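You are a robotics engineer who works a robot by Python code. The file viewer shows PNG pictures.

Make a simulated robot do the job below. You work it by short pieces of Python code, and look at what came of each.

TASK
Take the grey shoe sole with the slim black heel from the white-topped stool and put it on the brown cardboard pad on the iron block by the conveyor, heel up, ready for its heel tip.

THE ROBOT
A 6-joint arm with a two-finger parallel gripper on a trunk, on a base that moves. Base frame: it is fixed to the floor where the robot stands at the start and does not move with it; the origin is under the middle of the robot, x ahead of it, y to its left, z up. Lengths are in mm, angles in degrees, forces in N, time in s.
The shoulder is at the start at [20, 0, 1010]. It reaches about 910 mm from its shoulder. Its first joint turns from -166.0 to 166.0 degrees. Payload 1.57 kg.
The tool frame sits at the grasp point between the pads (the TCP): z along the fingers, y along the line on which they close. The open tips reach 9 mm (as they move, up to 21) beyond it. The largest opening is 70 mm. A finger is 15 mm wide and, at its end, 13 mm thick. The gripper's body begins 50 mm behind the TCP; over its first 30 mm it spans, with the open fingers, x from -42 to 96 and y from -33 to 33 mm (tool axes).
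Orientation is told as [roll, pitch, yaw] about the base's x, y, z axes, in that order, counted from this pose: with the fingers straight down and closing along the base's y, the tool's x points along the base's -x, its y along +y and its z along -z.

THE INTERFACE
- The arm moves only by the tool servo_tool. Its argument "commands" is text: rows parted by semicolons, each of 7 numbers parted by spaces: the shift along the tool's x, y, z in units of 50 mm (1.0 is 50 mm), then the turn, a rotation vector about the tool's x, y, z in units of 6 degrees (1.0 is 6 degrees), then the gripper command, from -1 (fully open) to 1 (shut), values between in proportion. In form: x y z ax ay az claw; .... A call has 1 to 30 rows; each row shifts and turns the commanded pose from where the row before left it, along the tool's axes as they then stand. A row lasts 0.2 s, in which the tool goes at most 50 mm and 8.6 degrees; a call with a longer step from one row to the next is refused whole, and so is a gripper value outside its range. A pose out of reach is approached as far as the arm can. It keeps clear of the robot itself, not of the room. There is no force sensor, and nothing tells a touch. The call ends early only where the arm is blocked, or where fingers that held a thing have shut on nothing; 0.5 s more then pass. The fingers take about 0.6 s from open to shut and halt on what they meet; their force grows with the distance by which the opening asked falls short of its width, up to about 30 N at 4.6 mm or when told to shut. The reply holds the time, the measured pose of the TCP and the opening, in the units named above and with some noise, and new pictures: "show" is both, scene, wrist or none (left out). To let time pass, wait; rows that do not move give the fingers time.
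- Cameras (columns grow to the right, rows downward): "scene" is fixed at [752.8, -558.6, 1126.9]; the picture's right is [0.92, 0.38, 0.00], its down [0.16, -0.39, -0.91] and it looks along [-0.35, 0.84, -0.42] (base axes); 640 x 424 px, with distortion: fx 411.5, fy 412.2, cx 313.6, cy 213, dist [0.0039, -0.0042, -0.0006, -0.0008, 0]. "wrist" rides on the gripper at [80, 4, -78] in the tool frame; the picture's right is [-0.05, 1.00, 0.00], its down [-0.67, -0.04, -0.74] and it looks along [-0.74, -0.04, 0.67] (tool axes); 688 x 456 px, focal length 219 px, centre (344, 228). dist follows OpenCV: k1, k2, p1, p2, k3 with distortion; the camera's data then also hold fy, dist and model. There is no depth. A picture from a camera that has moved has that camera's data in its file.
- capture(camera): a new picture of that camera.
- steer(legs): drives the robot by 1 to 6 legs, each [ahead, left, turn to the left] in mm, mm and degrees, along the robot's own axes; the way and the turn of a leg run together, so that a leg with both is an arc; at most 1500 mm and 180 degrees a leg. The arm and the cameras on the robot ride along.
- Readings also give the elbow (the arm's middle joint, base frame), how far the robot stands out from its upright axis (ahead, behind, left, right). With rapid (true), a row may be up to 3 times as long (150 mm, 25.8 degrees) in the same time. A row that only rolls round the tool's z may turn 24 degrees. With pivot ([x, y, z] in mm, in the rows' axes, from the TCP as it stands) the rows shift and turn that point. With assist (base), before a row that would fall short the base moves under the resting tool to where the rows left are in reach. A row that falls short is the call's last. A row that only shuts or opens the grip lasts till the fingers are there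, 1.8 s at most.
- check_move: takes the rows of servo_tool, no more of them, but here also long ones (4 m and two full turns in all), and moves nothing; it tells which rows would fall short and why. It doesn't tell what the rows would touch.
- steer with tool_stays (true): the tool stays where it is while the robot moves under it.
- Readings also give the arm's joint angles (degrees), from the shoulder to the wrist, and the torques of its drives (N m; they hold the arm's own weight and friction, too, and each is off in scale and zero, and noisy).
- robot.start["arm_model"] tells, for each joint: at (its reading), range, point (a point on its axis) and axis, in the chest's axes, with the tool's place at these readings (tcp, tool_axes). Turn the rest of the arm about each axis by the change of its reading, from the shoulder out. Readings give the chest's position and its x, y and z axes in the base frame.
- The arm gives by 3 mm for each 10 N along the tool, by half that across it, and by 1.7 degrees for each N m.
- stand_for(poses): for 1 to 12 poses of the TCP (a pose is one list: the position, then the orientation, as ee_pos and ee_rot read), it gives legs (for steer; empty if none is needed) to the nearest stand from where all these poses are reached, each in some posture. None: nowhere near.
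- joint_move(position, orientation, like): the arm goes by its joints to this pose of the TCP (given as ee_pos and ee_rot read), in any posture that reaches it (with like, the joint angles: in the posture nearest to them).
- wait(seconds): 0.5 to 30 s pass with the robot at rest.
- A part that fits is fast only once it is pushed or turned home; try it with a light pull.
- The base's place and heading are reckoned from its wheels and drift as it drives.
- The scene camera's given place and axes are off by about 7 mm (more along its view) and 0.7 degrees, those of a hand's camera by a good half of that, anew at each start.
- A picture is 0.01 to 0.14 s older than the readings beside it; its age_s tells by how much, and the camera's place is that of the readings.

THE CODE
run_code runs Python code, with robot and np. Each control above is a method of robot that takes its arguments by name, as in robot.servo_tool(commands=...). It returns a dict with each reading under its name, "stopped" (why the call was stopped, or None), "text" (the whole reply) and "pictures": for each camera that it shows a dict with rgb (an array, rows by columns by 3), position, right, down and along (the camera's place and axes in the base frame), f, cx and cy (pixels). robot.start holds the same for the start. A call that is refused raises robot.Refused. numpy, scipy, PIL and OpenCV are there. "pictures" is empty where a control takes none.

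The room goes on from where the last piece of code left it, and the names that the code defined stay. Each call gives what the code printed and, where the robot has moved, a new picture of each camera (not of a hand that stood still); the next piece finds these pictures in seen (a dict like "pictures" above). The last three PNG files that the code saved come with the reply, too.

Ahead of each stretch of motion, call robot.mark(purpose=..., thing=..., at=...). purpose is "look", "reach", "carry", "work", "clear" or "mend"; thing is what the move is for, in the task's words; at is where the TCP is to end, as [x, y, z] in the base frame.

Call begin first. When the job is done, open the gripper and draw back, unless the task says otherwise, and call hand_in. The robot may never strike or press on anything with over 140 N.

Request:
begin()

```text
The code runs in /workdir/runs/start0.
t: 0.0
ee_pos: [411.4, -124.3, 1068.0]
ee_rot: [-0.1, 0.0, 0.0]
finger_gap: 69.7
joint angles: [17.7, 4.6, 0.0, 108.9, 0.0, 66.4, -17.7]
joint torques: [0.21, -12.27, 0.63, -7.85, 0.07, -0.21, -0.18]
elbow: [82.3, -18.5, 1369.1]
robot x, y, heading: [-1.5, -2.7, 0.0]
stands out: [463.0, 325.0, 305.0, 285.0]
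chest position: [0.8, 0.3, 1008.6]
chest axes: [[1.0, 0.0, -0.0009], [0.0, 1.0, -0.0003], [0.0009, 0.0003, 1.0]]
at 0 s; pictures: scene, wrist
```

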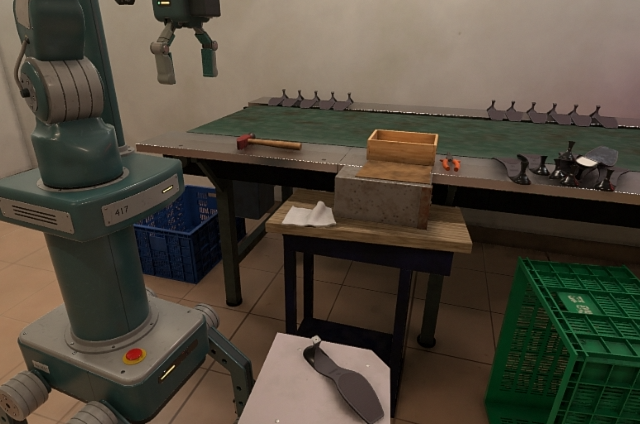

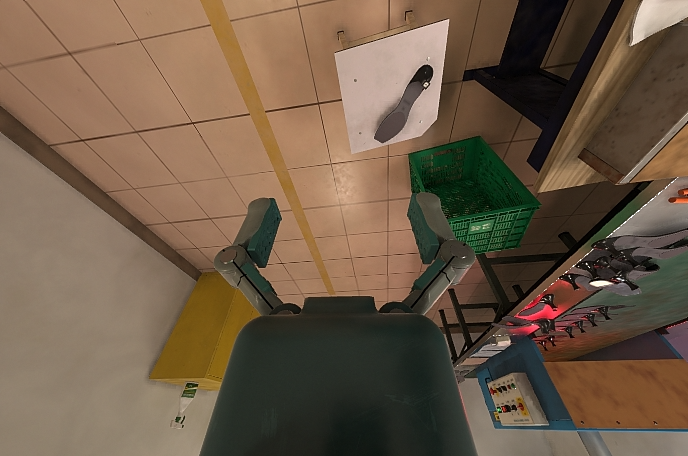

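```python
from PIL import Image
import cv2
s=robot.start
print(s.keys())
for k,p in s['pictures'].items():
    print(k,{a:b for a,b in p.items() if a!='rgb'})
print(s['arm_model'])
def crop(p,box,sc,name):
    im=Image.fromarray(p['rgb'].astype('uint8')).crop(box)
    im=im.resize((im.width*sc,im.height*sc),Image.BICUBIC); im.save(name)
S0=s['pictures']['scene'];W0=s['pictures']['wrist']
crop(S0,(260,314,420,424),6,'a.png')
crop(W0,(330,10,470,160),6,'b.png')
crop(S0,(300,110,480,260),5,'c.png')
```

```text
dict_keys(['stopped', 'text', 't', 'ee_pos', 'ee_rot', 'finger_gap', 'joint angles', 'joint torques', 'elbow', 'robot x, y, heading', 'stands out', 'chest position', 'chest axes', 'pictures', 'arm_model'])
scene {'position': array([ 752.8, -558.6, 1126.9]), 'right': array([0.9236, 0.3834, 0.    ]), 'down': array([ 0.1603, -0.3861, -0.9084]), 'along': array([-0.3483,  0.839 , -0.418 ]), 'f': 411.5, 'cx': 313.6, 'cy': 213.0, 'fy': 412.2, 'dist': array([ 0.0039, -0.0042, -0.0006, -0.0008,  0.    ]), 'model': 'radial', 'age_s': 0.035}
wrist {'position': array([ 330.8, -120.2, 1145.2]), 'right': array([ 5.190e-02,  9.987e-01, -4.000e-04]), 'down': array([ 0.6665, -0.0344,  0.7447]), 'along': array([ 0.7436, -0.0389, -0.6674]), 'f': 219.0, 'cx': 344.0, 'cy': 228.0, 'age_s': 0.028}
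{'at': [17.73, 4.63, 0.0, 108.95, -0.01, 66.39, -17.71], 'range': [[-164.0, 164.0], [-84.0, 118.0], [0.0, 0.0], [2.0, 147.0], [-164.0, 164.0], [-115.0, 115.0], [-172.0, 172.0]], 'point': [[19.2, -0.3, -166.4], [19.1, -0.3, 1.1], [27.3, -3.1, 109.4], [82.7, -20.9, 359.1], [197.2, -57.5, 348.2], [409.7, -125.4, 251.1], [409.8, -125.4, 181.1]], 'axis': [[0.0009, 0.0003, -1.0], [0.3046, 0.9525, 0.0006], [0.0, 0.0, 0.0], [0.3046, 0.9525, 0.0006], [0.8733, -0.279, -0.3993], [0.3045, 0.9525, 0.0005], [0.0015, 0.0, -1.0]], 'slides': [False, False, False, False, False, False, False], 'tcp': [410.0, -125.4, 60.0], 'tool_axes': [[-1.0, 0.0004, -0.0015], [0.0004, 1.0, 0.0], [0.0015, 0.0, -1.0]]}
at 0 s; pictures: a.png, b.png, c.png
```

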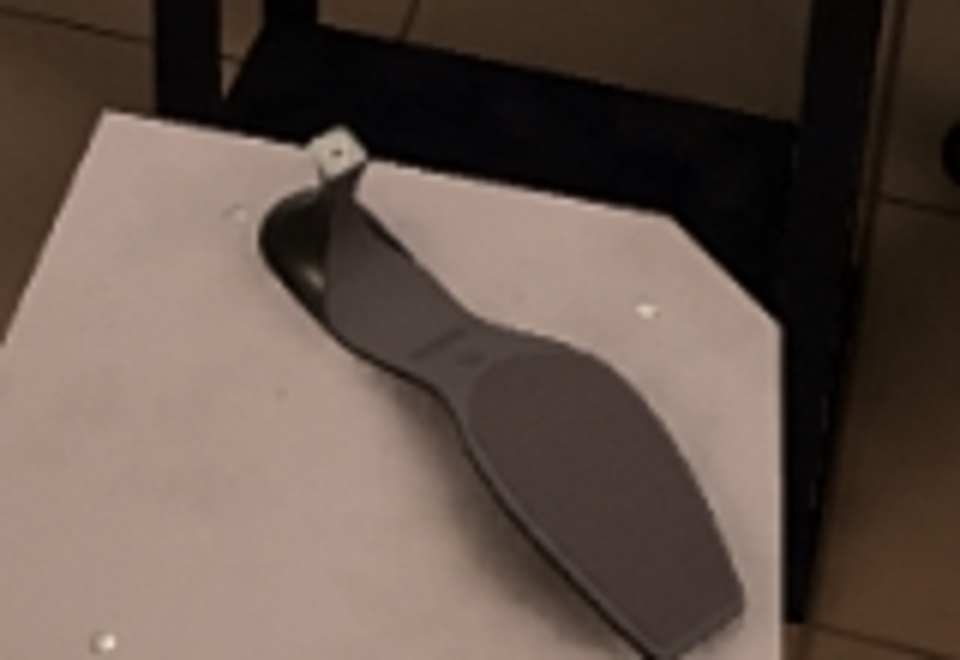

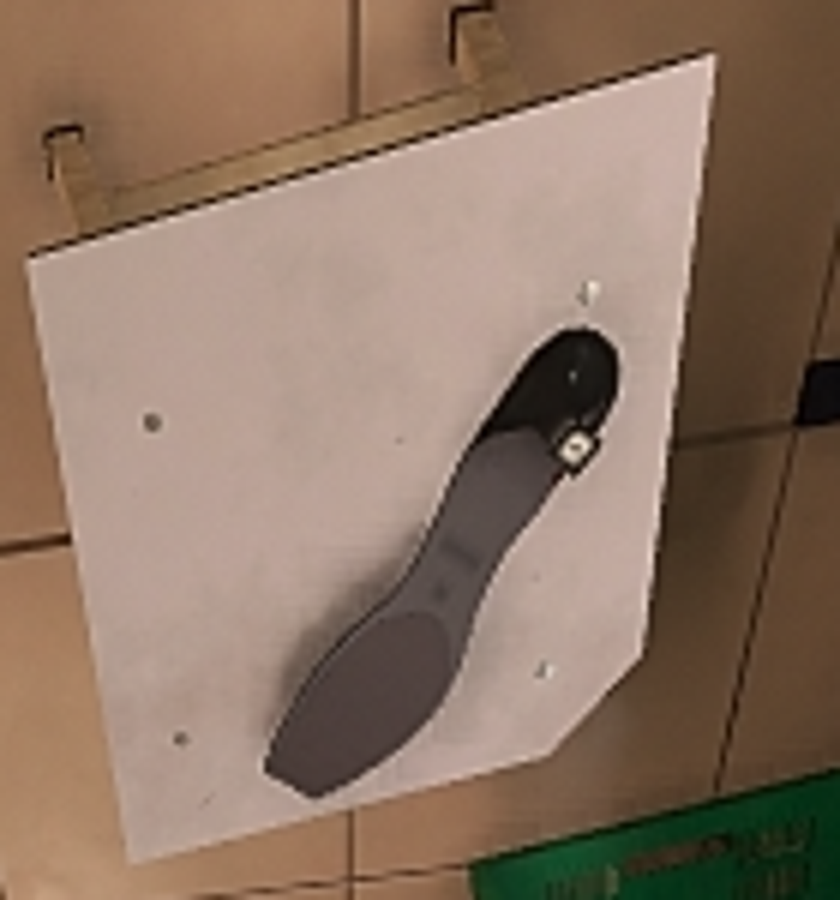

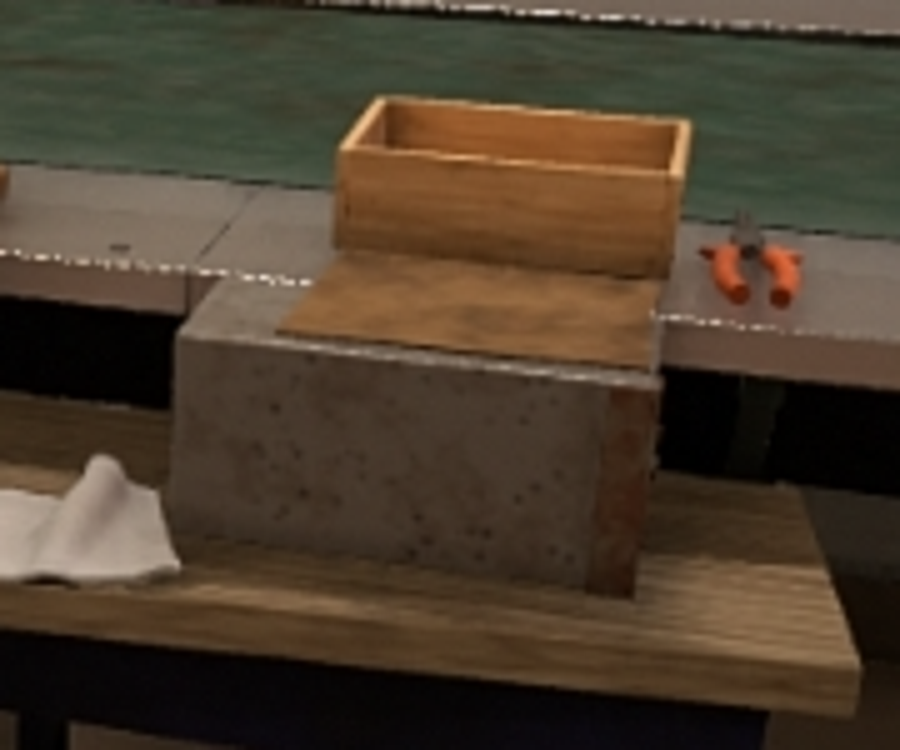

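```python
def ray(p,uv):
    u,v=uv
    if 'dist' in p:
        K=np.array([[p['f'],0,p['cx']],[0,p.get('fy',p['f']),p['cy']],[0,0,1]])
        x,y=cv2.undistortPoints(np.array([[[u,v]]],float),K,np.array(p['dist'])).ravel()
    else:
        x=(u-p['cx'])/p['f'];y=(v-p['cy'])/p['f']
    d=p['right']*x+p['down']*y+p['along']
    return np.array(p['position'],float),d/np.linalg.norm(d)
def tri(*obs):
    A=np.zeros((3,3));b=np.zeros(3);R=[]
    for p,uv in obs:
        o,d=ray(p,uv);M=np.eye(3)-np.outer(d,d);A+=M;b+=M@o;R.append((o,M))
    X=np.linalg.solve(A,b)
    return X.round(1),[round(float(np.linalg.norm(M@(X-o))),1) for o,M in R]
def onz(p,uv,z):
    o,d=ray(p,uv);return (o+d*(z-o[2])/d[2]).round(1)
def proj(p,X):
    d=np.array(X,float)-p['position'];z=d@p['along']
    return np.array([p['cx']+p['f']*(d@p['right'])/z,p['cy']+p.get('fy',p['f'])*(d@p['down'])/z])
a=lambda x,y:(260+(x+.5)/6-.5,314+(y+.5)/6-.5)
b=lambda x,y:(330+(x+.5)/6-.5,10+(y+.5)/6-.5)
c=lambda x,y:(300+(x+.5)/5-.5,110+(y+.5)/5-.5)
for n,pa,pb in [('corner',(105,111),(716,54)),('ch1',(668,215),(642,655)),('ch2',(782,325),(550,752)),('screw1',(236,212),(590,292)),('screw2',(647,310),(543,670)),('screw3',(104,641),(152,422)),('heeltip',(337,153),(575,448)),('toe1',(744,607),(318,798)),('toe2',(665,660),(265,768))]:
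    print(n,tri((S0,a(*pa)),(W0,b(*pb))))
crop(W0,(500,0,688,230),4,'a.png')
```

```text
corner (array([390.8, 103.8, 481.1]), [4.4, 4.4])
ch1 (array([604.9, 133.2, 480.4]), [3.6, 3.6])
ch2 (array([654.2, 101. , 475.4]), [2.7, 2.7])
screw1 (array([459.4,  74.3, 480.6]), [4.3, 4.3])
screw2 (array([610.2,  87.1, 478.9]), [3.6, 3.6])
screw3 (array([ 496.1, -103.4,  478.9]), [3.7, 3.7])
heeltip (array([501.6,  66.4, 528.8]), [3.5, 3.5])
toe1 (array([670.4, -18. , 479. ]), [3.6, 3.6])
toe2 (array([652.8, -46.4, 479.9]), [2.9, 2.9])
at 0 s; pictures: a.png
```

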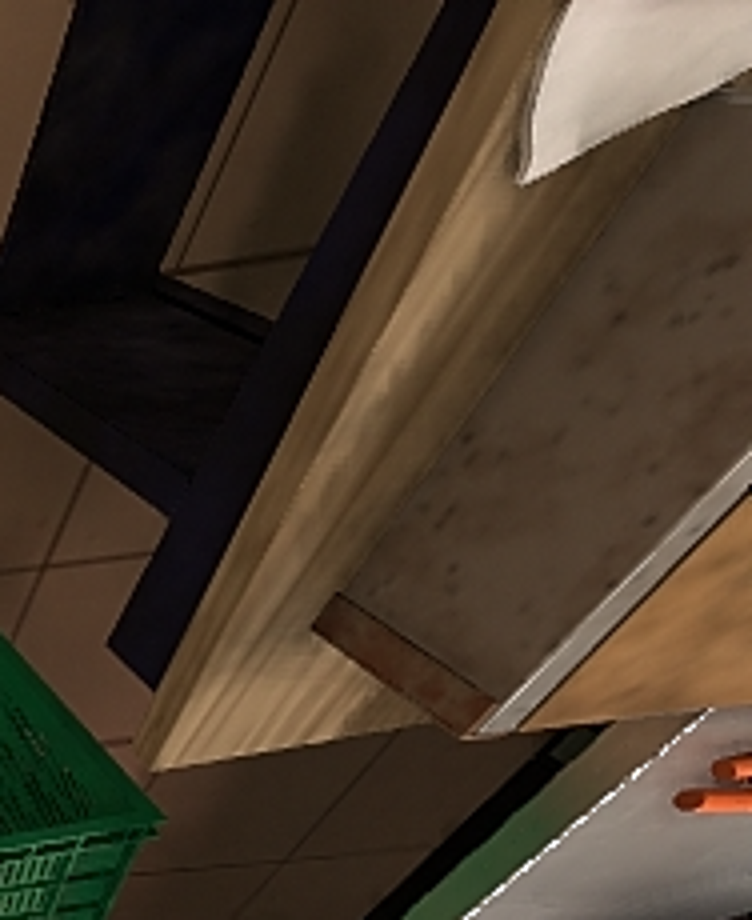

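```python
d=lambda x,y:(500+(x+.5)/4-.5,(y+.5)/4-.5)
for n,pa,pb in [('blockbot',(634,598),(312,627)),('blocktop',(658,385),(470,737)),('pad',(648,368),(518,731)),('table',(861,668),(152,771)),('pl1',(738,296),(717,769)),('pl2',(782,300),(680,800)),('cloth',(180,570),(522,184))]:
    print(n,tri((S0,c(*pa)),(W0,d(*pb))))
for z in (870,880,890):
    print(z,[onz(S0,c(*q),z) for q in [(275,331),(648,368),(660,281),(343,252)]], [onz(S0,c(*q),z) for q in [(178,336),(220,280),(658,385)]])
print([onz(W0,b(*q),480) for q in [(595,329),(290,785),(470,450),(555,495),(410,575),(485,590),(320,660),(440,715)]])
```

```text
blockbot (array([656.5, 462.6, 630.5]), [2.5, 2.5])
blocktop (array([654.2, 462.7, 750.7]), [1.5, 1.5])
pad (array([647.2, 477.6, 754.7]), [2.4, 2.4])
table (array([773.4, 432.4, 628.6]), [3.0, 3.0])
pl1 (array([677.7, 607.6, 757.3]), [2.5, 2.5])
pl2 (array([701.1, 612.1, 756.5]), [2.6, 2.6])
cloth (array([428.8, 382.4, 641.1]), [3.4, 3.4])
870 [array([545.8, 138.7, 870. ]), array([679.6, 152. , 870. ]), array([669.6, 253.9, 870. ]), array([542.7, 242.7, 870. ])] [array([514.4, 119.7, 870. ]), array([507.5, 188.1, 870. ]), array([685.3, 136.2, 870. ])]
880 [array([553.9, 111.5, 880. ]), array([682.5, 124.3, 880. ]), array([672.8, 222.2, 880. ]), array([550.9, 211.5, 880. ])] [array([523.7,  93.3, 880. ]), array([517.1, 159. , 880. ]), array([687.9, 109.2, 880. ])]
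890 [array([561.9,  84.4, 890. ]), array([685.3,  96.7, 890. ]), array([676.1, 190.6, 890. ]), array([559.1, 180.3, 890. ])] [array([532.9,  66.9, 890. ]), array([526.6, 129.9, 890. ]), array([690.6,  82.1, 890. ])]
[array([475.3,  82.7, 480. ]), array([665.1, -30.9, 480. ]), array([516.4,  38.2, 480. ]), array([536. ,  79.1, 480. ]), array([565.9,  18.6, 480. ]), array([574.3,  54.7, 480. ]), array([602.3, -20.3, 480. ]), array([632.3,  42.2, 480. ])]
at 0 s; pictures: none, as the robot has not moved
```

```python
z=755
print([onz(S0,c(*q),z) for q in [(275,331),(648,368),(660,281),(343,252)]], [onz(S0,c(*q),751) for q in [(178,336),(220,280),(658,385)]])
print('box bottom',[onz(S0,c(*q),750) for q in [(335,247),(670,278)]])
for z in (820,830,840,850): print(z,[onz(S0,c(*q),z) for q in [(338,148),(683,174),(691,120),(379,97)]])
print(robot.stand_for(poses=[[505,65,505,0,0,-30],[500,520,790,0,0,10],[520,520,790,0,0,10],[500,520,850,0,0,10]]))
```

```text
[array([453.2, 450.8, 755. ]), array([646.9, 470.1, 755. ]), array([632.3, 617.6, 755. ]), array([448.7, 601.3, 755. ])] [array([404. , 433.9, 751. ]), array([393.9, 533.9, 751. ]), array([654.1, 458.1, 751. ])]
box bottom [array([437.3, 624.9, 750. ]), array([635.3, 641.3, 750. ])]
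820 [array([444.4, 592.6, 820. ]), array([638.1, 611.4, 820. ]), array([626.1, 740.4, 820. ]), array([433.7, 726.2, 820. ])]
830 [array([454.4, 555. , 830. ]), array([641.9, 573.2, 830. ]), array([630.3, 698.1, 830. ]), array([444.1, 684.3, 830. ])]
840 [array([464.5, 517.5, 840. ]), array([645.6, 535.1, 840. ]), array([634.4, 655.8, 840. ]), array([454.5, 642.4, 840. ])]
850 [array([474.5, 480. , 850. ]), array([649.3, 497. , 850. ]), array([638.5, 613.4, 850. ]), array([464.9, 600.6, 850. ])]
{'stopped': None, 'text': 'legs: [[150.0, 75.0, 0.0], [0.0, 0.0, -15.0]]', 'legs': [[150.0, 75.0, 0.0], [0.0, 0.0, -15.0]], 'pictures': {}}
at 0 s; pictures: scene, wrist
```

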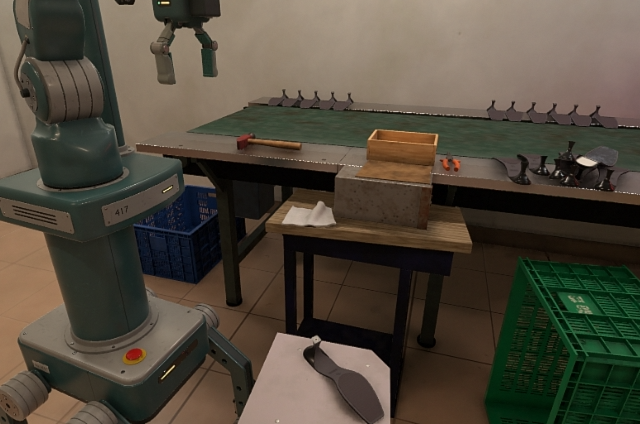

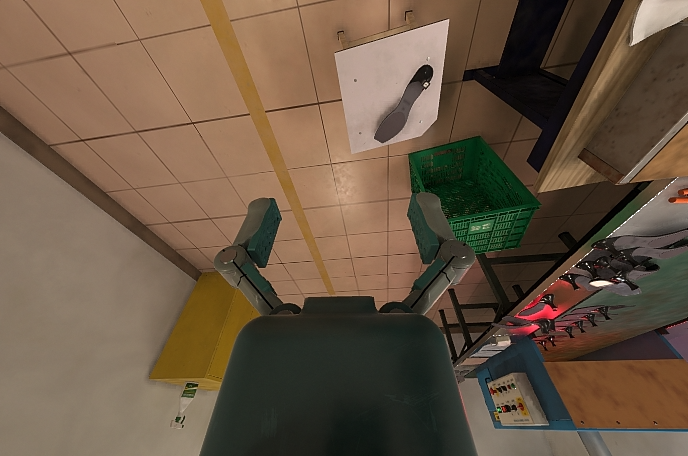

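```python
from scipy.spatial.transform import Rotation as Ro, Slerp
from scipy.interpolate import PchipInterpolator
R0=np.diag([-1.,1,-1])
def RM(rpy): return Ro.from_euler('xyz',rpy,degrees=True).as_matrix()@R0
cur=robot.start
def rows_from(poses,grips,p0=None,r0=None):
    p=np.array(cur['ee_pos'] if p0 is None else p0,float);R=RM(cur['ee_rot'] if r0 is None else r0);out=[]
    for (q,Q),g in zip(poses,grips):
        dv=R.T@(q-p)/50;w=Ro.from_matrix(R.T@Q).as_rotvec(degrees=True)/6
        out.append(' '.join('%.4f'%x for x in [*dv,*w,g]));p,R=q,Q
    return '; '.join(out)
def ease(n):
    t=(np.arange(n)+.5)/n;v=np.minimum(1,np.minimum(t,1-t)/.25+.1);return np.cumsum(v)/v.sum()
def line(p1,r1,n,g):
    p0=np.array(cur['ee_pos'],float);sl=Slerp([0,1],Ro.from_matrix([RM(cur['ee_rot']),RM(r1)]))
    P=[(p0+(np.array(p1)-p0)*u,sl(min(u,1)).as_matrix()) for u in ease(n)]
    return rows_from(P,[g]*n)
def go(cmd,**k):
    global cur
    cur=robot.servo_tool(commands=cmd,show='both',**k);print(cur['text']);return cur
tgt=[500,50,640]
cmd=line(tgt,[0,0,-31],14,-1)
print(robot.check_move(commands=cmd)['text'])
robot.mark(purpose='reach',thing='grey shoe sole with the slim black heel',at=tgt)
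r=go(cmd)
W1=r['pictures']['wrist'];S1=r['pictures']['scene']
crop(W1,(220,0,480,220),4,'a.png')
```

```text
every row is in reach
t: 3.9
ee_pos: [499.5, 48.3, 640.5]
ee_rot: [-0.2, -0.1, -31.0]
finger_gap: 69.7
joint angles: [-5.8, 59.6, 0.0, 101.9, -0.3, 18.5, 37.0]
joint torques: [0.57, -22.66, 0.76, -3.3, 0.14, -0.21, -0.2]
elbow: [351.0, 32.3, 1160.0]
joints allow a turn about the tool's z of: [130.0, -210.0]
robot x, y, heading: [-1.5, -2.7, 0.0]
stands out: [549.0, 325.0, 306.0, 285.0]
chest position: [0.6, 1.2, 1009.8]
chest axes: [[1.0, 0.0, -0.0016], [0.0, 1.0, -0.001], [0.0016, 0.001, 1.0]]
at 4 s; pictures: scene, wrist, a.png
```

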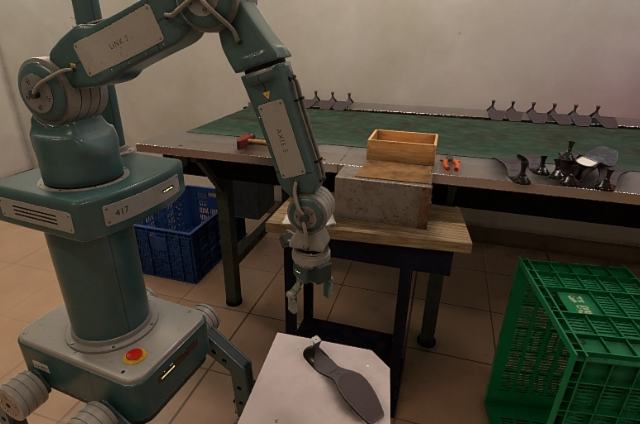

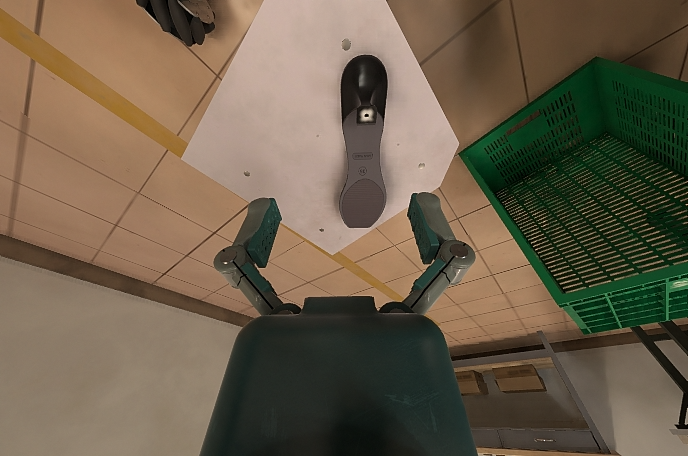

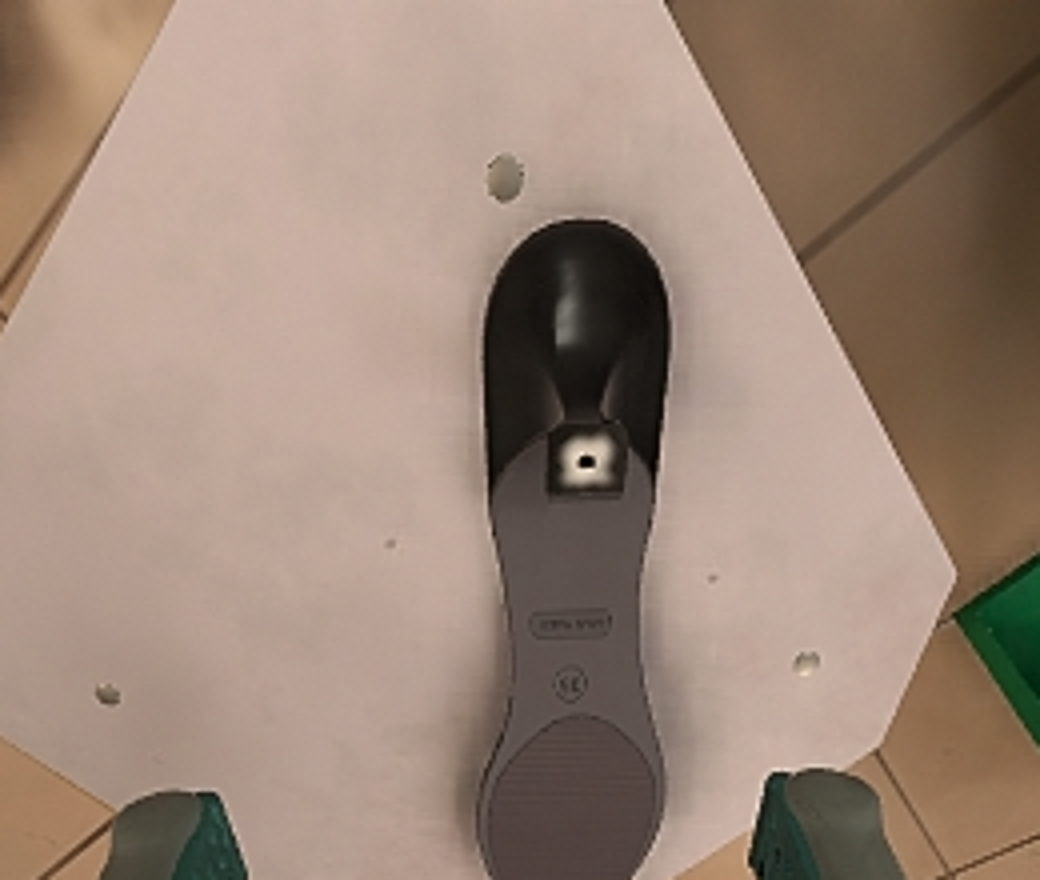

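```python
e=lambda x,y:(220+(x+.5)/4-.5,(y+.5)/4-.5)
F={'ch1':((668,215),(642,655),(957,575)),'ch2':((782,325),(550,752),(880,747)),'screw1':((236,212),(590,292),(505,177)),'screw2':((647,310),(543,670),(806,662)),'screw3':((104,641),(152,422),None),'screw4':(None,(181,739),(107,694)),
'heeltip':((337,153),(575,448),(586,461)),'logo':((440,345),(458,553),(570,623)),'size':((473,358),(442,593),(570,683)),'speck':((282,392),(400,440),(391,544))}
for n,(pa,pb,pe) in F.items():
    o=[]
    if pa:o.append((S0,a(*pa)))
    if pb:o.append((W0,b(*pb)))
    if pe:o.append((W1,e(*pe)))
    print(n,tri(*o), tri(*o[-2:]))
crop(W1,(310,130,420,240),8,'a.png')
crop(S1,(270,240,350,330),10,'b.png')
crop(S0,(140,0,230,100),9,'c.png')
```

```text
ch1 (array([605. , 133.4, 480.4]), [3.8, 3.4, 0.4]) (array([607.2, 135.1, 479.4]), [1.5, 1.5])
ch2 (array([654.2,  99. , 478.4]), [3.1, 2.9, 1.3]) (array([651.5,  99.1, 484.1]), [1.2, 1.2])
screw1 (array([460.1,  75. , 480. ]), [5.2, 3.5, 1.7]) (array([461.3,  76.2, 485.5]), [0.3, 0.3])
screw2 (array([610.3,  88.1, 478. ]), [3.9, 3.4, 0.8]) (array([613.1,  89.6, 476.4]), [1.4, 1.4])
screw3 (array([ 496.1, -103.4,  478.9]), [3.7, 3.7]) (array([ 496.1, -103.4,  478.9]), [3.7, 3.7])
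screw4 (array([541.6, -79.9, 544.1]), [61.8, 61.8]) (array([541.6, -79.9, 544.1]), [61.8, 61.8])
heeltip (array([502. ,  67.4, 527.9]), [4.1, 2.9, 1.3]) (array([503.3,  68.6, 529.3]), [0.8, 0.8])
logo (array([552.5,  36.1, 487.7]), [4.0, 2.7, 1.4]) (array([554.3,  37.4, 487.5]), [0.8, 0.8])
size (array([566.3,  28.9, 494.6]), [3.8, 3.5, 0.3]) (array([567. ,  30.1, 496.6]), [1.5, 1.5])
speck (array([508.5,   5.1, 478.9]), [4.8, 3.4, 1.5]) (array([509.8,   6.8, 481.2]), [0.8, 0.8])
at 4 s; pictures: a.png, b.png, c.png
```

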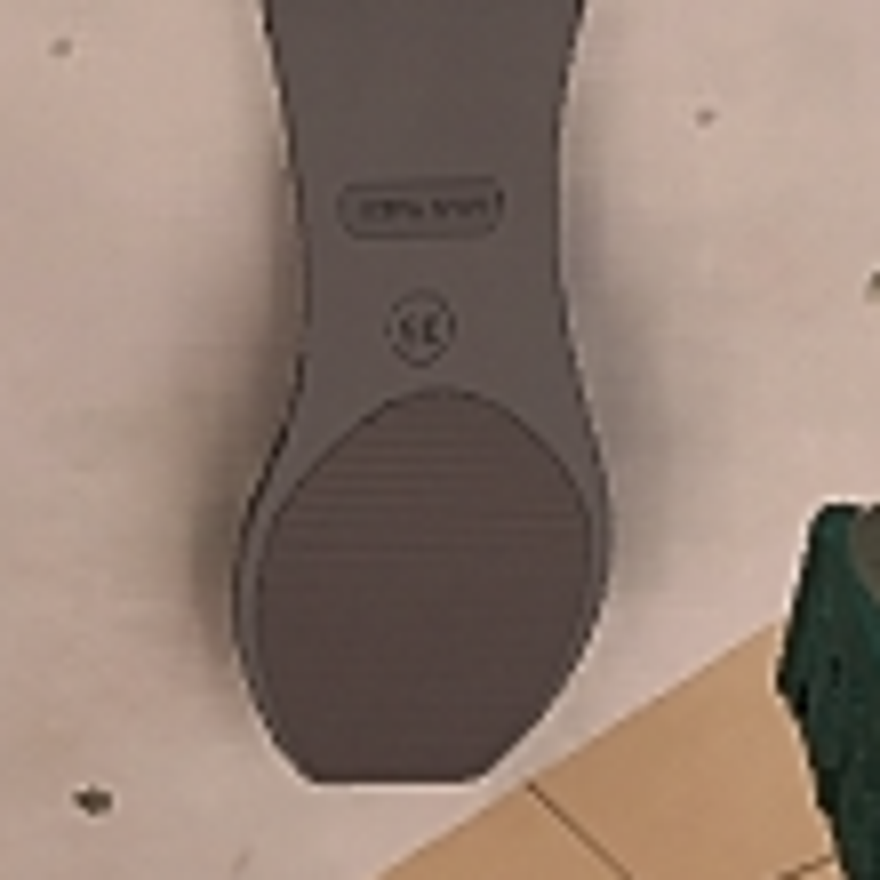

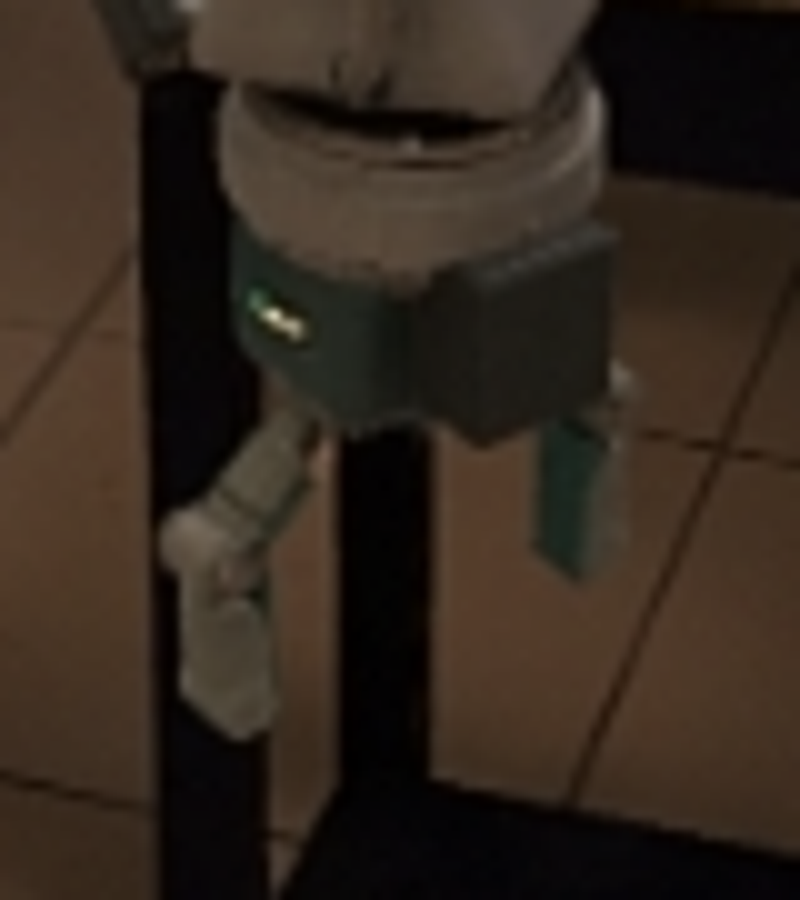

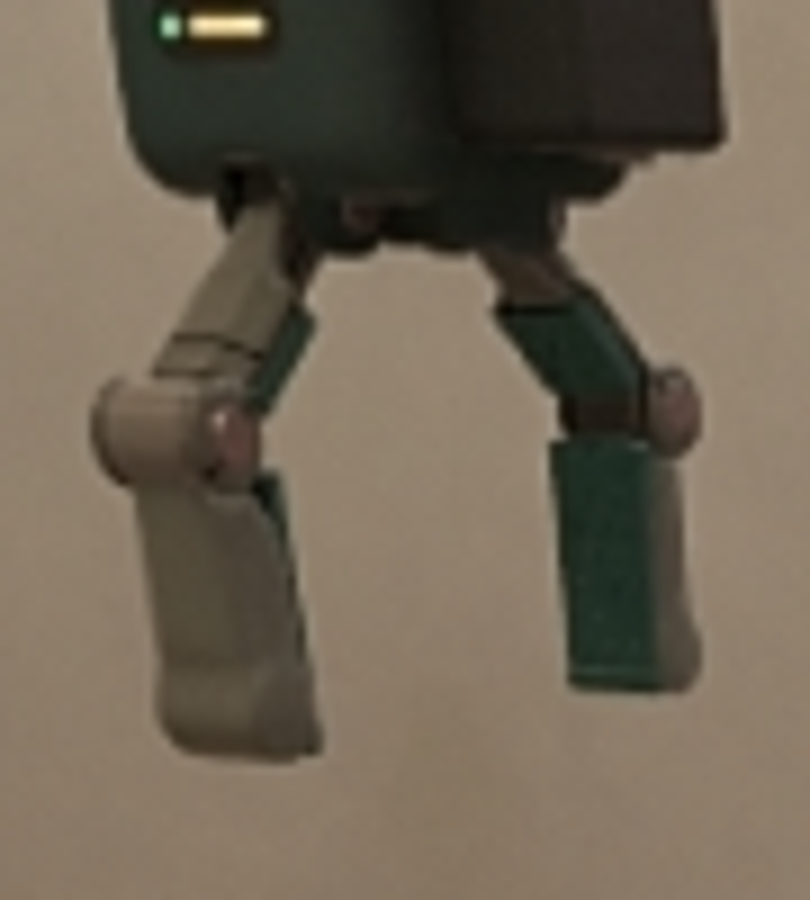

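```python
from scipy.optimize import least_squares
g=lambda x,y:(310+(x+.5)/8-.5,130+(y+.5)/8-.5)
h=lambda x,y:(270+(x+.5)/10-.5,240+(y+.5)/10-.5)
k9=lambda x,y:(140+(x+.5)/9-.5,(y+.5)/9-.5)
R1=r
views={'S':(S0,None),'W0':(W0,robot.start),'W1':(W1,R1)}
OB={}
for n,(pa,pb,pe) in F.items():
    OB[n]={}
    if pa:OB[n]['S']=a(*pa)
    if pb:OB[n]['W0']=b(*pb)
    if pe:OB[n]['W1']=e(*pe)
OB['screw3']['W1']=e(107,694);OB['screw4']['W1']=g(93,801)
OB['toe1']={'S':a(744,607),'W0':b(318,798),'W1':g(480,780)}
OB['toe2']={'W0':b(265,768),'W1':g(312,780)}
OB['tread']={'W0':b(418,611),'W1':g(437,388)}
for n,pa,pb in [('blockbot',(634,598),(312,627)),('blocktop',(658,385),(470,737)),('pad',(648,368),(518,731)),('table',(861,668),(152,771))]:
    OB[n]={'S':c(*pa),'W0':d(*pb)}
def tp(rd,v): return np.array(rd['ee_pos'])+RM(rd['ee_rot'])@np.array(v,float)
KN=[('S',k9(570,686),tp(robot.start,[7.5,35,9])),('S',k9(322,752),tp(robot.start,[-7.5,-35,9])),('S',h(535,548),tp(R1,[7.5,35,9])),('S',h(578,582),tp(R1,[-7.5,35,9])),
    ('W1',e(217,793),tp(R1,[7.5,-35,9])),('W1',e(770,773),tp(R1,[7.5,35,9]))]
def adj(p,rd,x):
    q=dict(p)
    if rd is None: dp=x[:3];Q=Ro.from_rotvec(x[3:6],degrees=True).as_matrix()
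    else:
        R=RM(rd['ee_rot']);dp=R@x[6:9];Q=Ro.from_rotvec(R@x[9:12],degrees=True).as_matrix()
    q['position']=p['position']+dp
    for kk in('right','down','along'):q[kk]=Q@p[kk]
    return q
def BA():
    names=list(OB);X0=np.array([tri(*[(views[v][0],uv) for v,uv in OB[n].items()])[0] for n in names])
    def res(x):
        C={v:adj(p,rd,x) for v,(p,rd) in views.items()};X=x[12:].reshape(-1,3)
        o=[x[:3]/5,x[3:6]/.5,x[6:9]/2.5,x[9:12]/.3]
        for n,Xi in zip(names,X):
            for v,uv in OB[n].items():o.append((proj(C[v],Xi)-uv)/.4)
        for v,uv,Xi in KN:o.append((proj(C[v],Xi)-uv)/(1 if v=='S' else 3))
        return np.concatenate(o)
    s=least_squares(res,np.r_[np.zeros(12),X0.ravel()],loss='soft_l1')
    print(s.x[:12].round(2),s.cost, res(s.x)[-2*len(KN):].round(1))
    for n,Xi in zip(names,s.x[12:].reshape(-1,3)):print(n,Xi.round(1))
    return s.x[:12]
xc=BA()
W1a=adj(W1,R1,xc);Sa=adj(S0,None,xc)
for nm,l,rr,z in [('logo',(303,210),(560,210),488),('mid',(307,270),(561,270),491),('size',(307,328),(570,328),495),('ball',(233,590),(610,560),500)]:
    A_,B_=onz(W1a,g(*l),z),onz(W1a,g(*rr),z);print(nm,A_,B_,(A_+B_)/2,np.linalg.norm(A_-B_))
print(onz(W1a,e(582,218),482),onz(W1a,e(484,345),482),onz(W1a,e(669,335),482))
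```

```text
[ 0.19  4.68 -5.25  0.13 -0.19 -0.06 -0.9   0.03 -0.73  0.27  0.18 -0.08] 12.345889211562486 [-0.4  0.4  0.9 -0.  -0.6 -0.3 -0.2 -0.1  0.2  0.2 -0.1  0.2]
ch1 [606.4 133.4 478.1]
ch2 [655.8  98.  477.3]
screw1 [461.5  74.6 478.2]
screw2 [611.6  88.  476.1]
screw3 [ 497.8 -103.   477.6]
screw4 [637.4 -90.8 477.2]
heeltip [503.6  67.2 525.9]
logo [553.9  35.9 486.3]
size [567.5  28.1 493.3]
speck [509.8   4.4 478. ]
toe1 [671.9 -19.2 480.2]
toe2 [653.4 -47.2 480.8]
tread [583.1  21.8 484.7]
blockbot [658.3 465.4 626.2]
blocktop [656.1 465.9 746.5]
pad [649.  481.4 750.4]
table [774.9 434.  625.1]
logo [544.2  22.1 488. ] [564.6  52.8 488. ] [554.4   37.45 488.  ] 36.85986977730658
mid [551.1  18.3 491. ] [571.6  49.1 491. ] [561.35  33.7  491.  ] 36.99851348365229
size [557.1  14.4 495. ] [578.5  46.6 495. ] [567.8  30.5 495. ] 38.662643468857624
ball [589.5 -21.4 500. ] [617.9  33.3 500. ] [603.7    5.95 500.  ] 61.63318911106254
[475.9  84.9 482. ] [483.7  54.1 482. ] [505.9  91.  482. ]
at 4 s; pictures: none, as the robot has not moved
```

```python
def bez(ctrl,r1,n,g,rot_span=(0,1)):
    P=np.array([cur['ee_pos']]+list(ctrl),float)
    def B(t):
        Q=P.copy()
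        while len(Q)>1:Q=Q[:-1]*(1-t)+Q[1:]*t
        return Q[0]
    ts=np.linspace(0,1,400);pts=np.array([B(t) for t in ts]);L=np.r_[0,np.cumsum(np.linalg.norm(np.diff(pts,axis=0),axis=1))]
    sl=Slerp([0,1],Ro.from_matrix([RM(cur['ee_rot']),RM(r1)]))
    out=[(B(np.interp(u*L[-1],L,ts)),sl(float(np.clip((u-rot_span[0])/(rot_span[1]-rot_span[0]),0,1))).as_matrix()) for u in ease(n)]
    return rows_from(out,[g]*n),out
G=[559.5,34.5,500]
cmd,_=bez([[555,36,590],[559.5,34.5,560],G],[0,0,-29.5],9,-1)
print(robot.check_move(commands=cmd)['text'])
robot.mark(purpose='reach',thing='grey shoe sole with the slim black heel',at=G)
R2=go(cmd);W2=R2['pictures']['wrist'];S2=R2['pictures']['scene']
crop(W2,(220,60,480,300),4,'a.png');crop(S2,(280,300,400,424),8,'b.png')
```

```text
every row is in reach
t: 6.3
ee_pos: [560.5, 35.9, 500.1]
ee_rot: [0.0, 0.1, -29.3]
finger_gap: 69.7
joint angles: [-3.7, 84.4, 0.0, 72.3, 0.1, 23.2, 33.0]
joint torques: [0.28, -25.47, 0.58, -3.81, 0.07, -0.31, -0.14]
elbow: [382.1, 23.5, 1004.6]
joints allow a turn about the tool's z of: [140.0, -200.0]
robot x, y, heading: [-1.5, -2.7, 0.0]
stands out: [609.0, 324.0, 306.0, 285.0]
chest position: [0.8, 1.1, 1009.8]
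chest axes: [[1.0, 0.0, -0.0018], [0.0, 1.0, -0.0009], [0.0018, 0.0009, 1.0]]
at 6 s; pictures: scene, wrist, a.png, b.png
```

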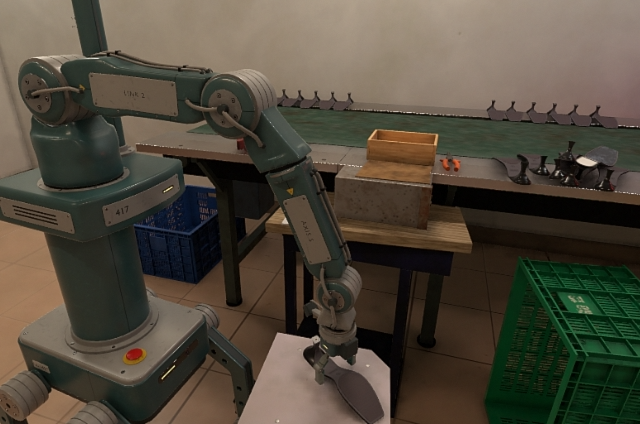

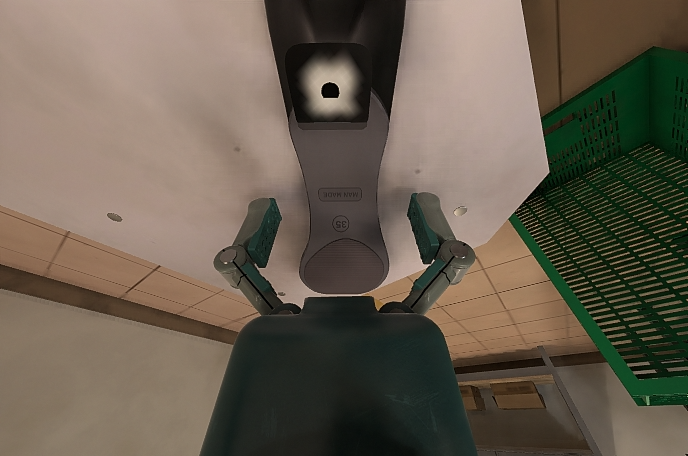

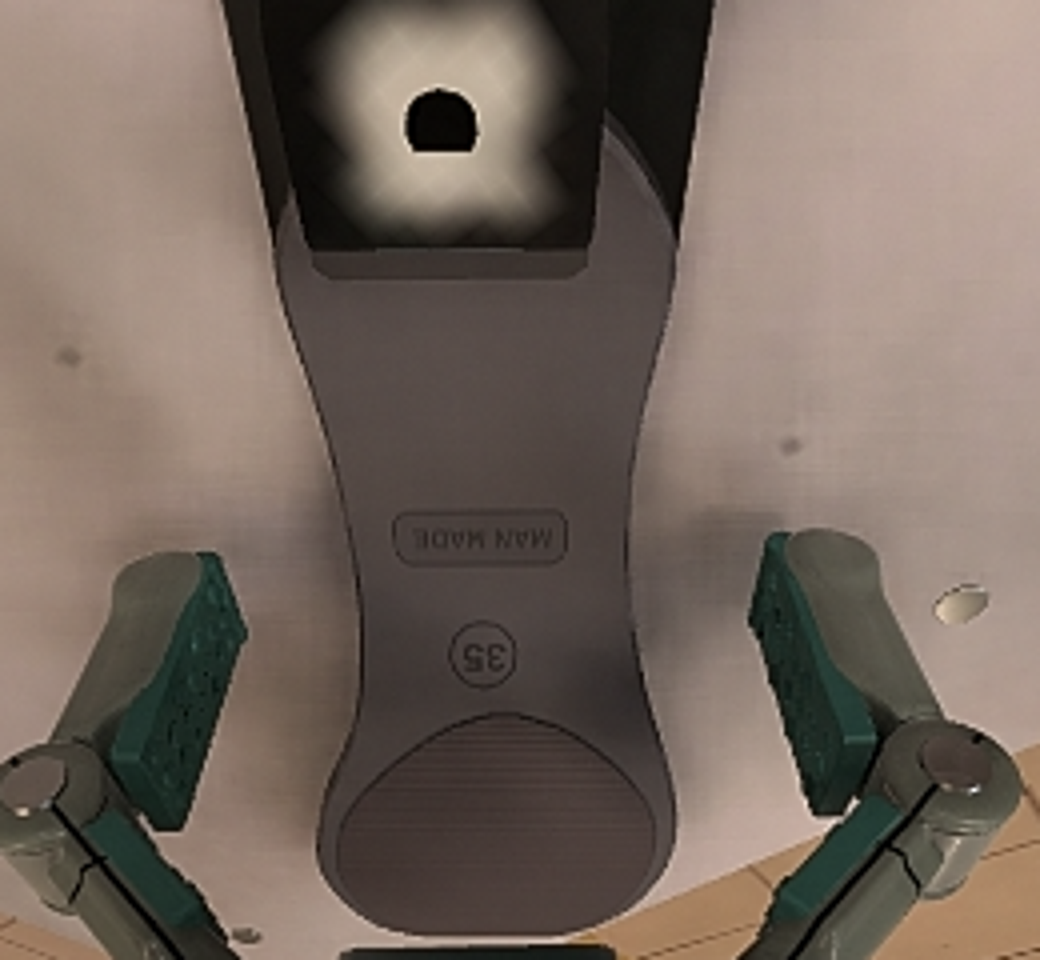

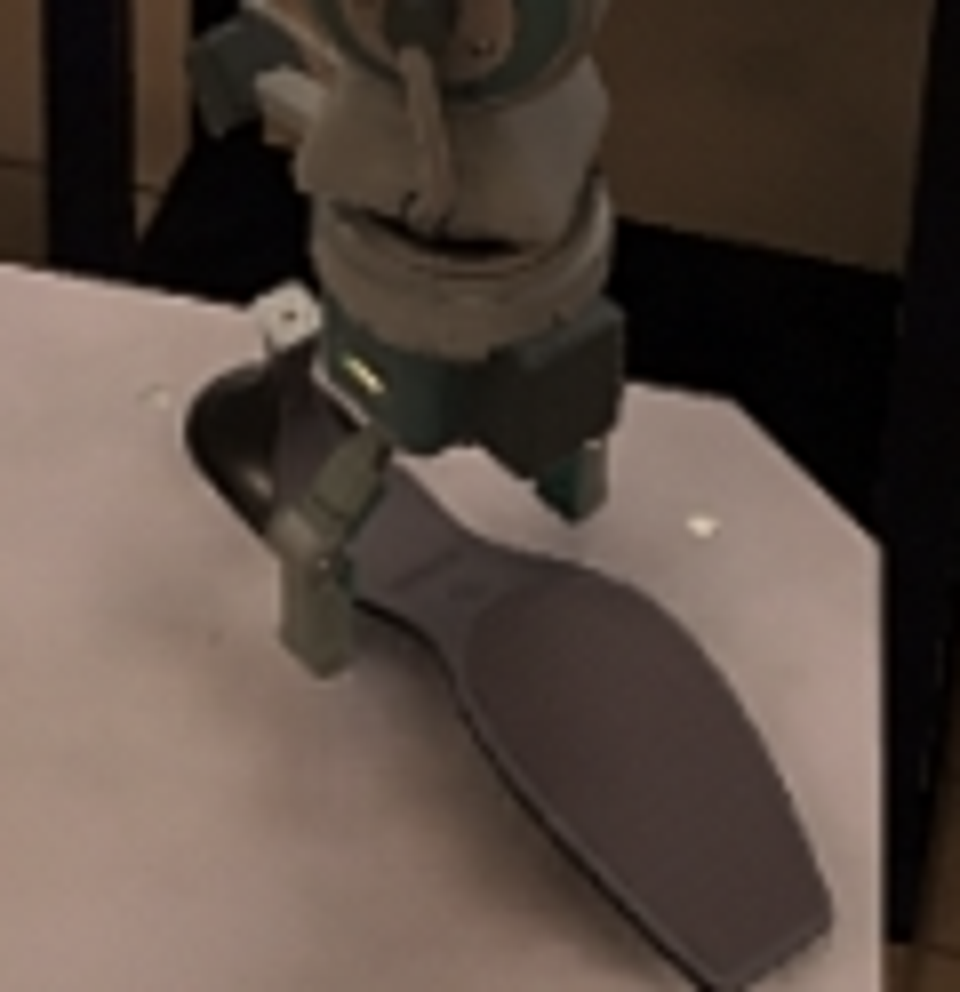

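```python
m=lambda x,y:(220+(x+.5)/4-.5,60+(y+.5)/4-.5)
views['W2']=(W2,R2)
for n,uv in {'logo':m(480,537),'size':m(483,654),'tread':m(503,712),'speck':m(68,356),'screw2':m(961,603),'screw4':m(245,935),'heeltip':m(441,122),'screw3':(114.5,216.5),'ch1':(549.5,172)}.items():OB[n]['W2']=uv
OB['speck2']={'W1':g(705,117),'W2':m(791,445)}
xc=BA()
```

```text
[ 4.74 11.16 -4.42  0.21 -0.51  0.77  2.25  0.44 -0.59  0.35 -0.37 -1.06] 30.84981449177706 [ 0.   0.2  0.4 -0.3 -0.3  1.1 -0.   1.4 -0.4  0.8 -1.5  1.5]
ch1 [604.5 136.9 480.2]
ch2 [654.3 102.3 479.7]
screw1 [461.   75.8 480.1]
screw2 [610.7  91.7 479.3]
screw3 [ 500.6 -100.9  479.8]
screw4 [639.1 -86.1 480.7]
heeltip [503.   69.2 527.5]
logo [554.   38.7 488.9]
size [567.3  31.  495.8]
speck [510.5   6.7 479.9]
toe1 [672.7 -14.4 483.1]
toe2 [654.7 -42.5 483.7]
tread [575.6  29.1 499.5]
blockbot [650.7 471.7 627.5]
blocktop [647.7 472.9 747.5]
pad [640.3 488.5 751.3]
table [767.9 442.3 627.2]
speck2 [566.5  77.9 482.1]
at 6 s; pictures: none, as the robot has not moved
```

```python
robot.mark(purpose='reach',thing='grey shoe sole with the slim black heel',at=[560.5,35.9,501])
R3=go('0 0 -0.02 0 0 0 0.2; 0 0 0 0 0 0 1; 0 0 0 0 0 0 1')
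W3=R3['pictures']['wrist'];S3=R3['pictures']['scene']
crop(W3,(220,60,480,300),4,'a.png');crop(S3,(280,300,400,424),8,'b.png')
```

```text
t: 7.8
ee_pos: [560.3, 36.2, 502.2]
ee_rot: [0.2, 0.3, -29.5]
finger_gap: 40.5
joint angles: [-3.6, 84.1, 0.0, 72.5, 0.8, 23.3, 32.3]
joint torques: [0.46, -23.28, 0.41, -3.64, 0.13, -0.08, -0.2]
elbow: [380.3, 22.8, 1010.8]
joints allow a turn about the tool's z of: [140.0, -200.0]
robot x, y, heading: [-1.5, -2.7, 0.0]
stands out: [609.0, 325.0, 306.0, 285.0]
chest position: [0.7, 1.1, 1009.8]
chest axes: [[1.0, 0.0, -0.0017], [0.0, 1.0, -0.0009], [0.0017, 0.0009, 1.0]]
at 8 s; pictures: scene, wrist, a.png, b.png
```

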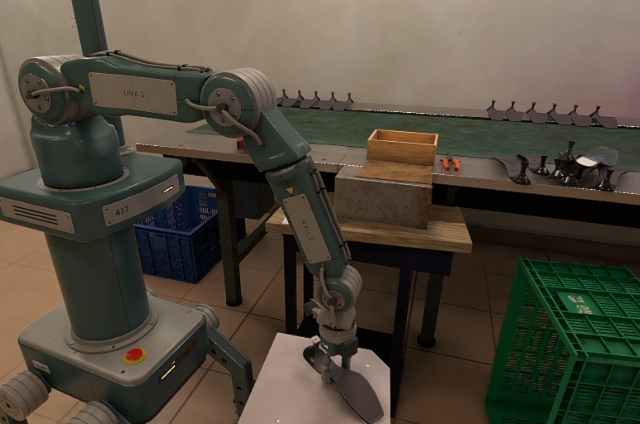

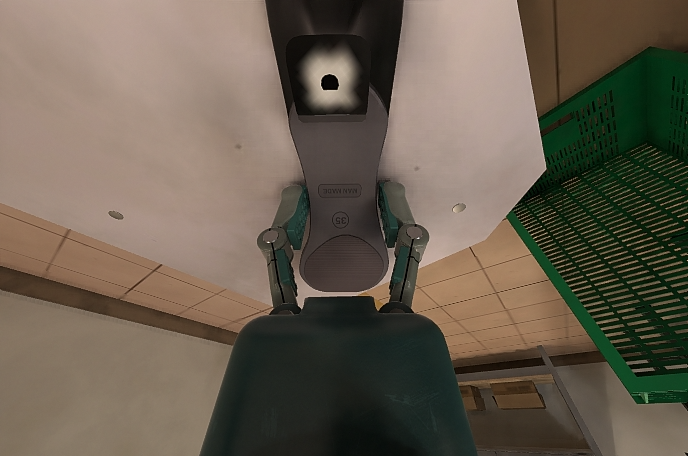

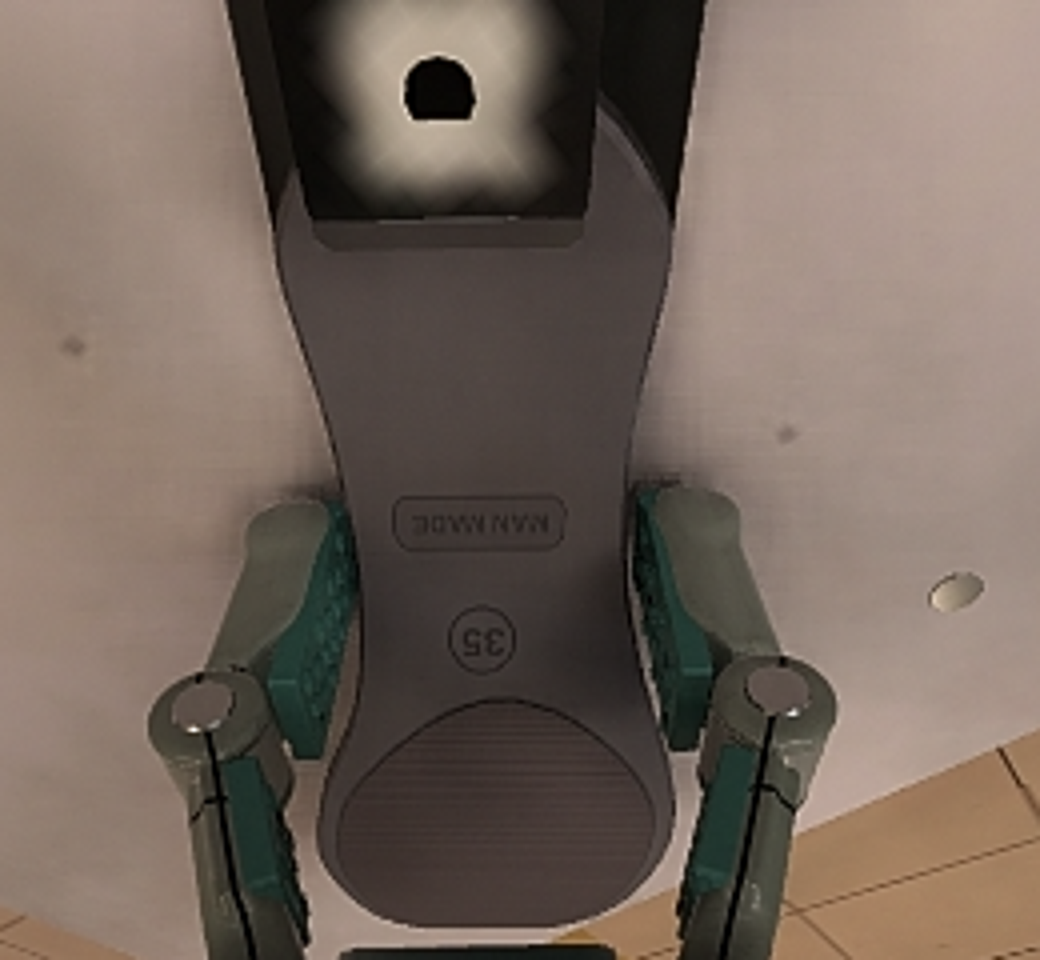

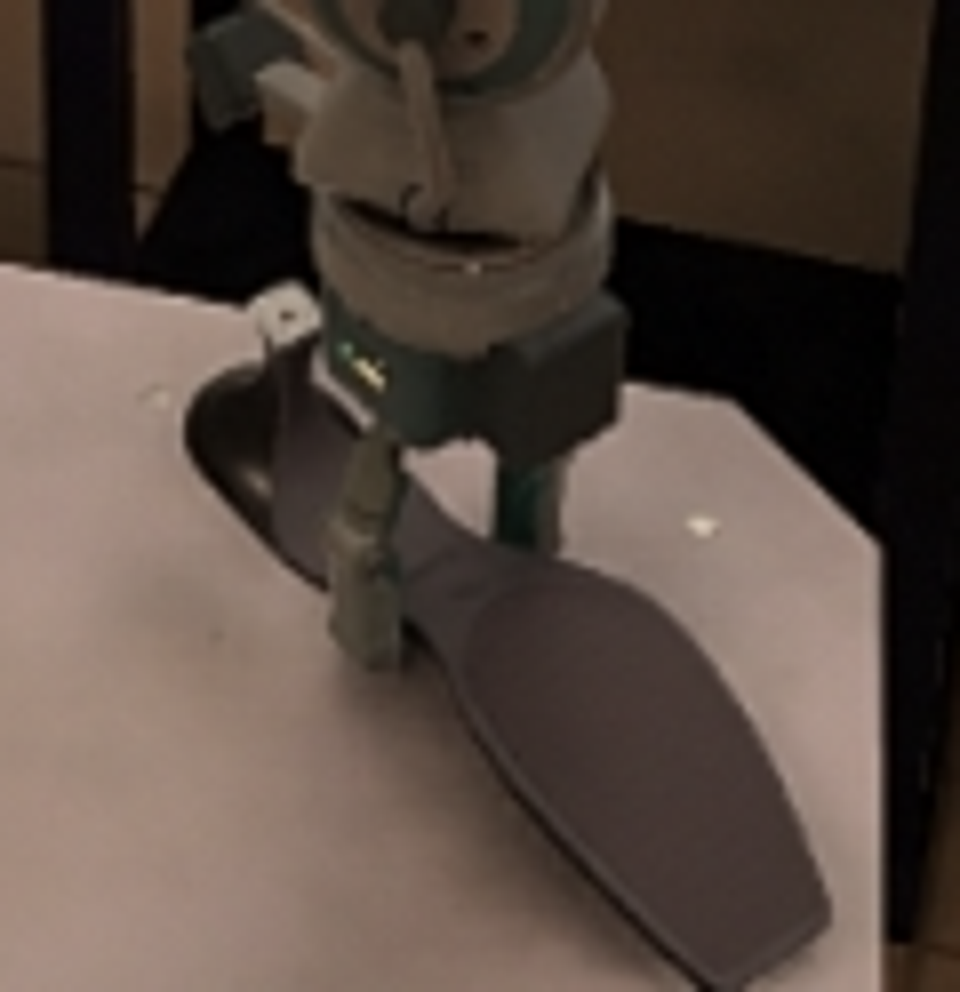

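```python
Sa=adj(S0,None,xc);W0a=adj(W0,robot.start,xc);W1a=adj(W1,R1,xc)
pad=np.array([onz(Sa,c(*q),751) for q in [(275,331),(648,368),(660,281),(343,252)]]);print(pad,pad.mean(0))
print('table',onz(Sa,(266,223),627),onz(Sa,(296,188),627),'leg top',onz(Sa,(283,236),600))
print('conv leg',onz(Sa,(234,304),0),'crate',onz(Sa,(195,284),0),onz(Sa,(143,273),0))
print('stool',onz(W0a,b(27,262),480),onz(W0a,b(716,54),480),'feet',onz(W0a,b(62,135),0),onz(W0a,b(470,15),0))
print('gloves',onz(W1a,(190,45),0),onz(W1a,(140,5),0),onz(W1a,(213,10),0))
print('robot leg',onz(Sa,(243,410),100),onz(Sa,(243,365),250))
for T in ([531,535,775],[500,500,775],[490,490,775],[480,480,830]):
    P=[(np.array([540,60,850.]),RM([0,0,0])),(np.array(T,float),RM([0,0,45]))]
    print(T,robot.check_move(commands=rows_from(P,[1,1]))['text'])
crop(S0,(0,200,340,424),3,'a.png')
```

```text
[[447.1 460.8 751. ]
 [640.3 487.7 751. ]
 [623.4 637.2 751. ]
 [440.1 613.  751. ]] [537.725 549.675 751.   ]
table [243.3 329.4 627. ] [204.4 600.5 627. ] leg top [296.2 326.4 600. ]
conv leg [-138.3  674.3    0. ] crate [-390.6  728.7    0. ] [-682.1  701.3    0. ]
stool [ 444.  -151.7  480. ] [391.8 105.  480. ] feet [ 462.2 -147.4    0. ] [414.6 108.8   0. ]
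gloves [ 305.3 -300.1    0. ] [ 202.5 -326.9    0. ] [ 299.5 -191.9    0. ]
robot leg [242.2 154.5 100. ] [238.1 178.2 250. ]
[531, 535, 775] would fall short: row 2 (row 2: the arm is stretched; short by 23.0 mm and 2.0 degrees; no clear posture reaches the last pose from here; it does with the base 71.0 mm ahead and 71.0 to the left; it does with the tool turned by [21.0, -21.0, 0.0] degrees about the base axes; with assist the robot looks for a place from which the rows are in reach)
[500, 500, 775] every row is in reach
[490, 490, 775] every row is in reach
[480, 480, 830] every row is in reach
at 8 s; pictures: scene, wrist, a.png
```

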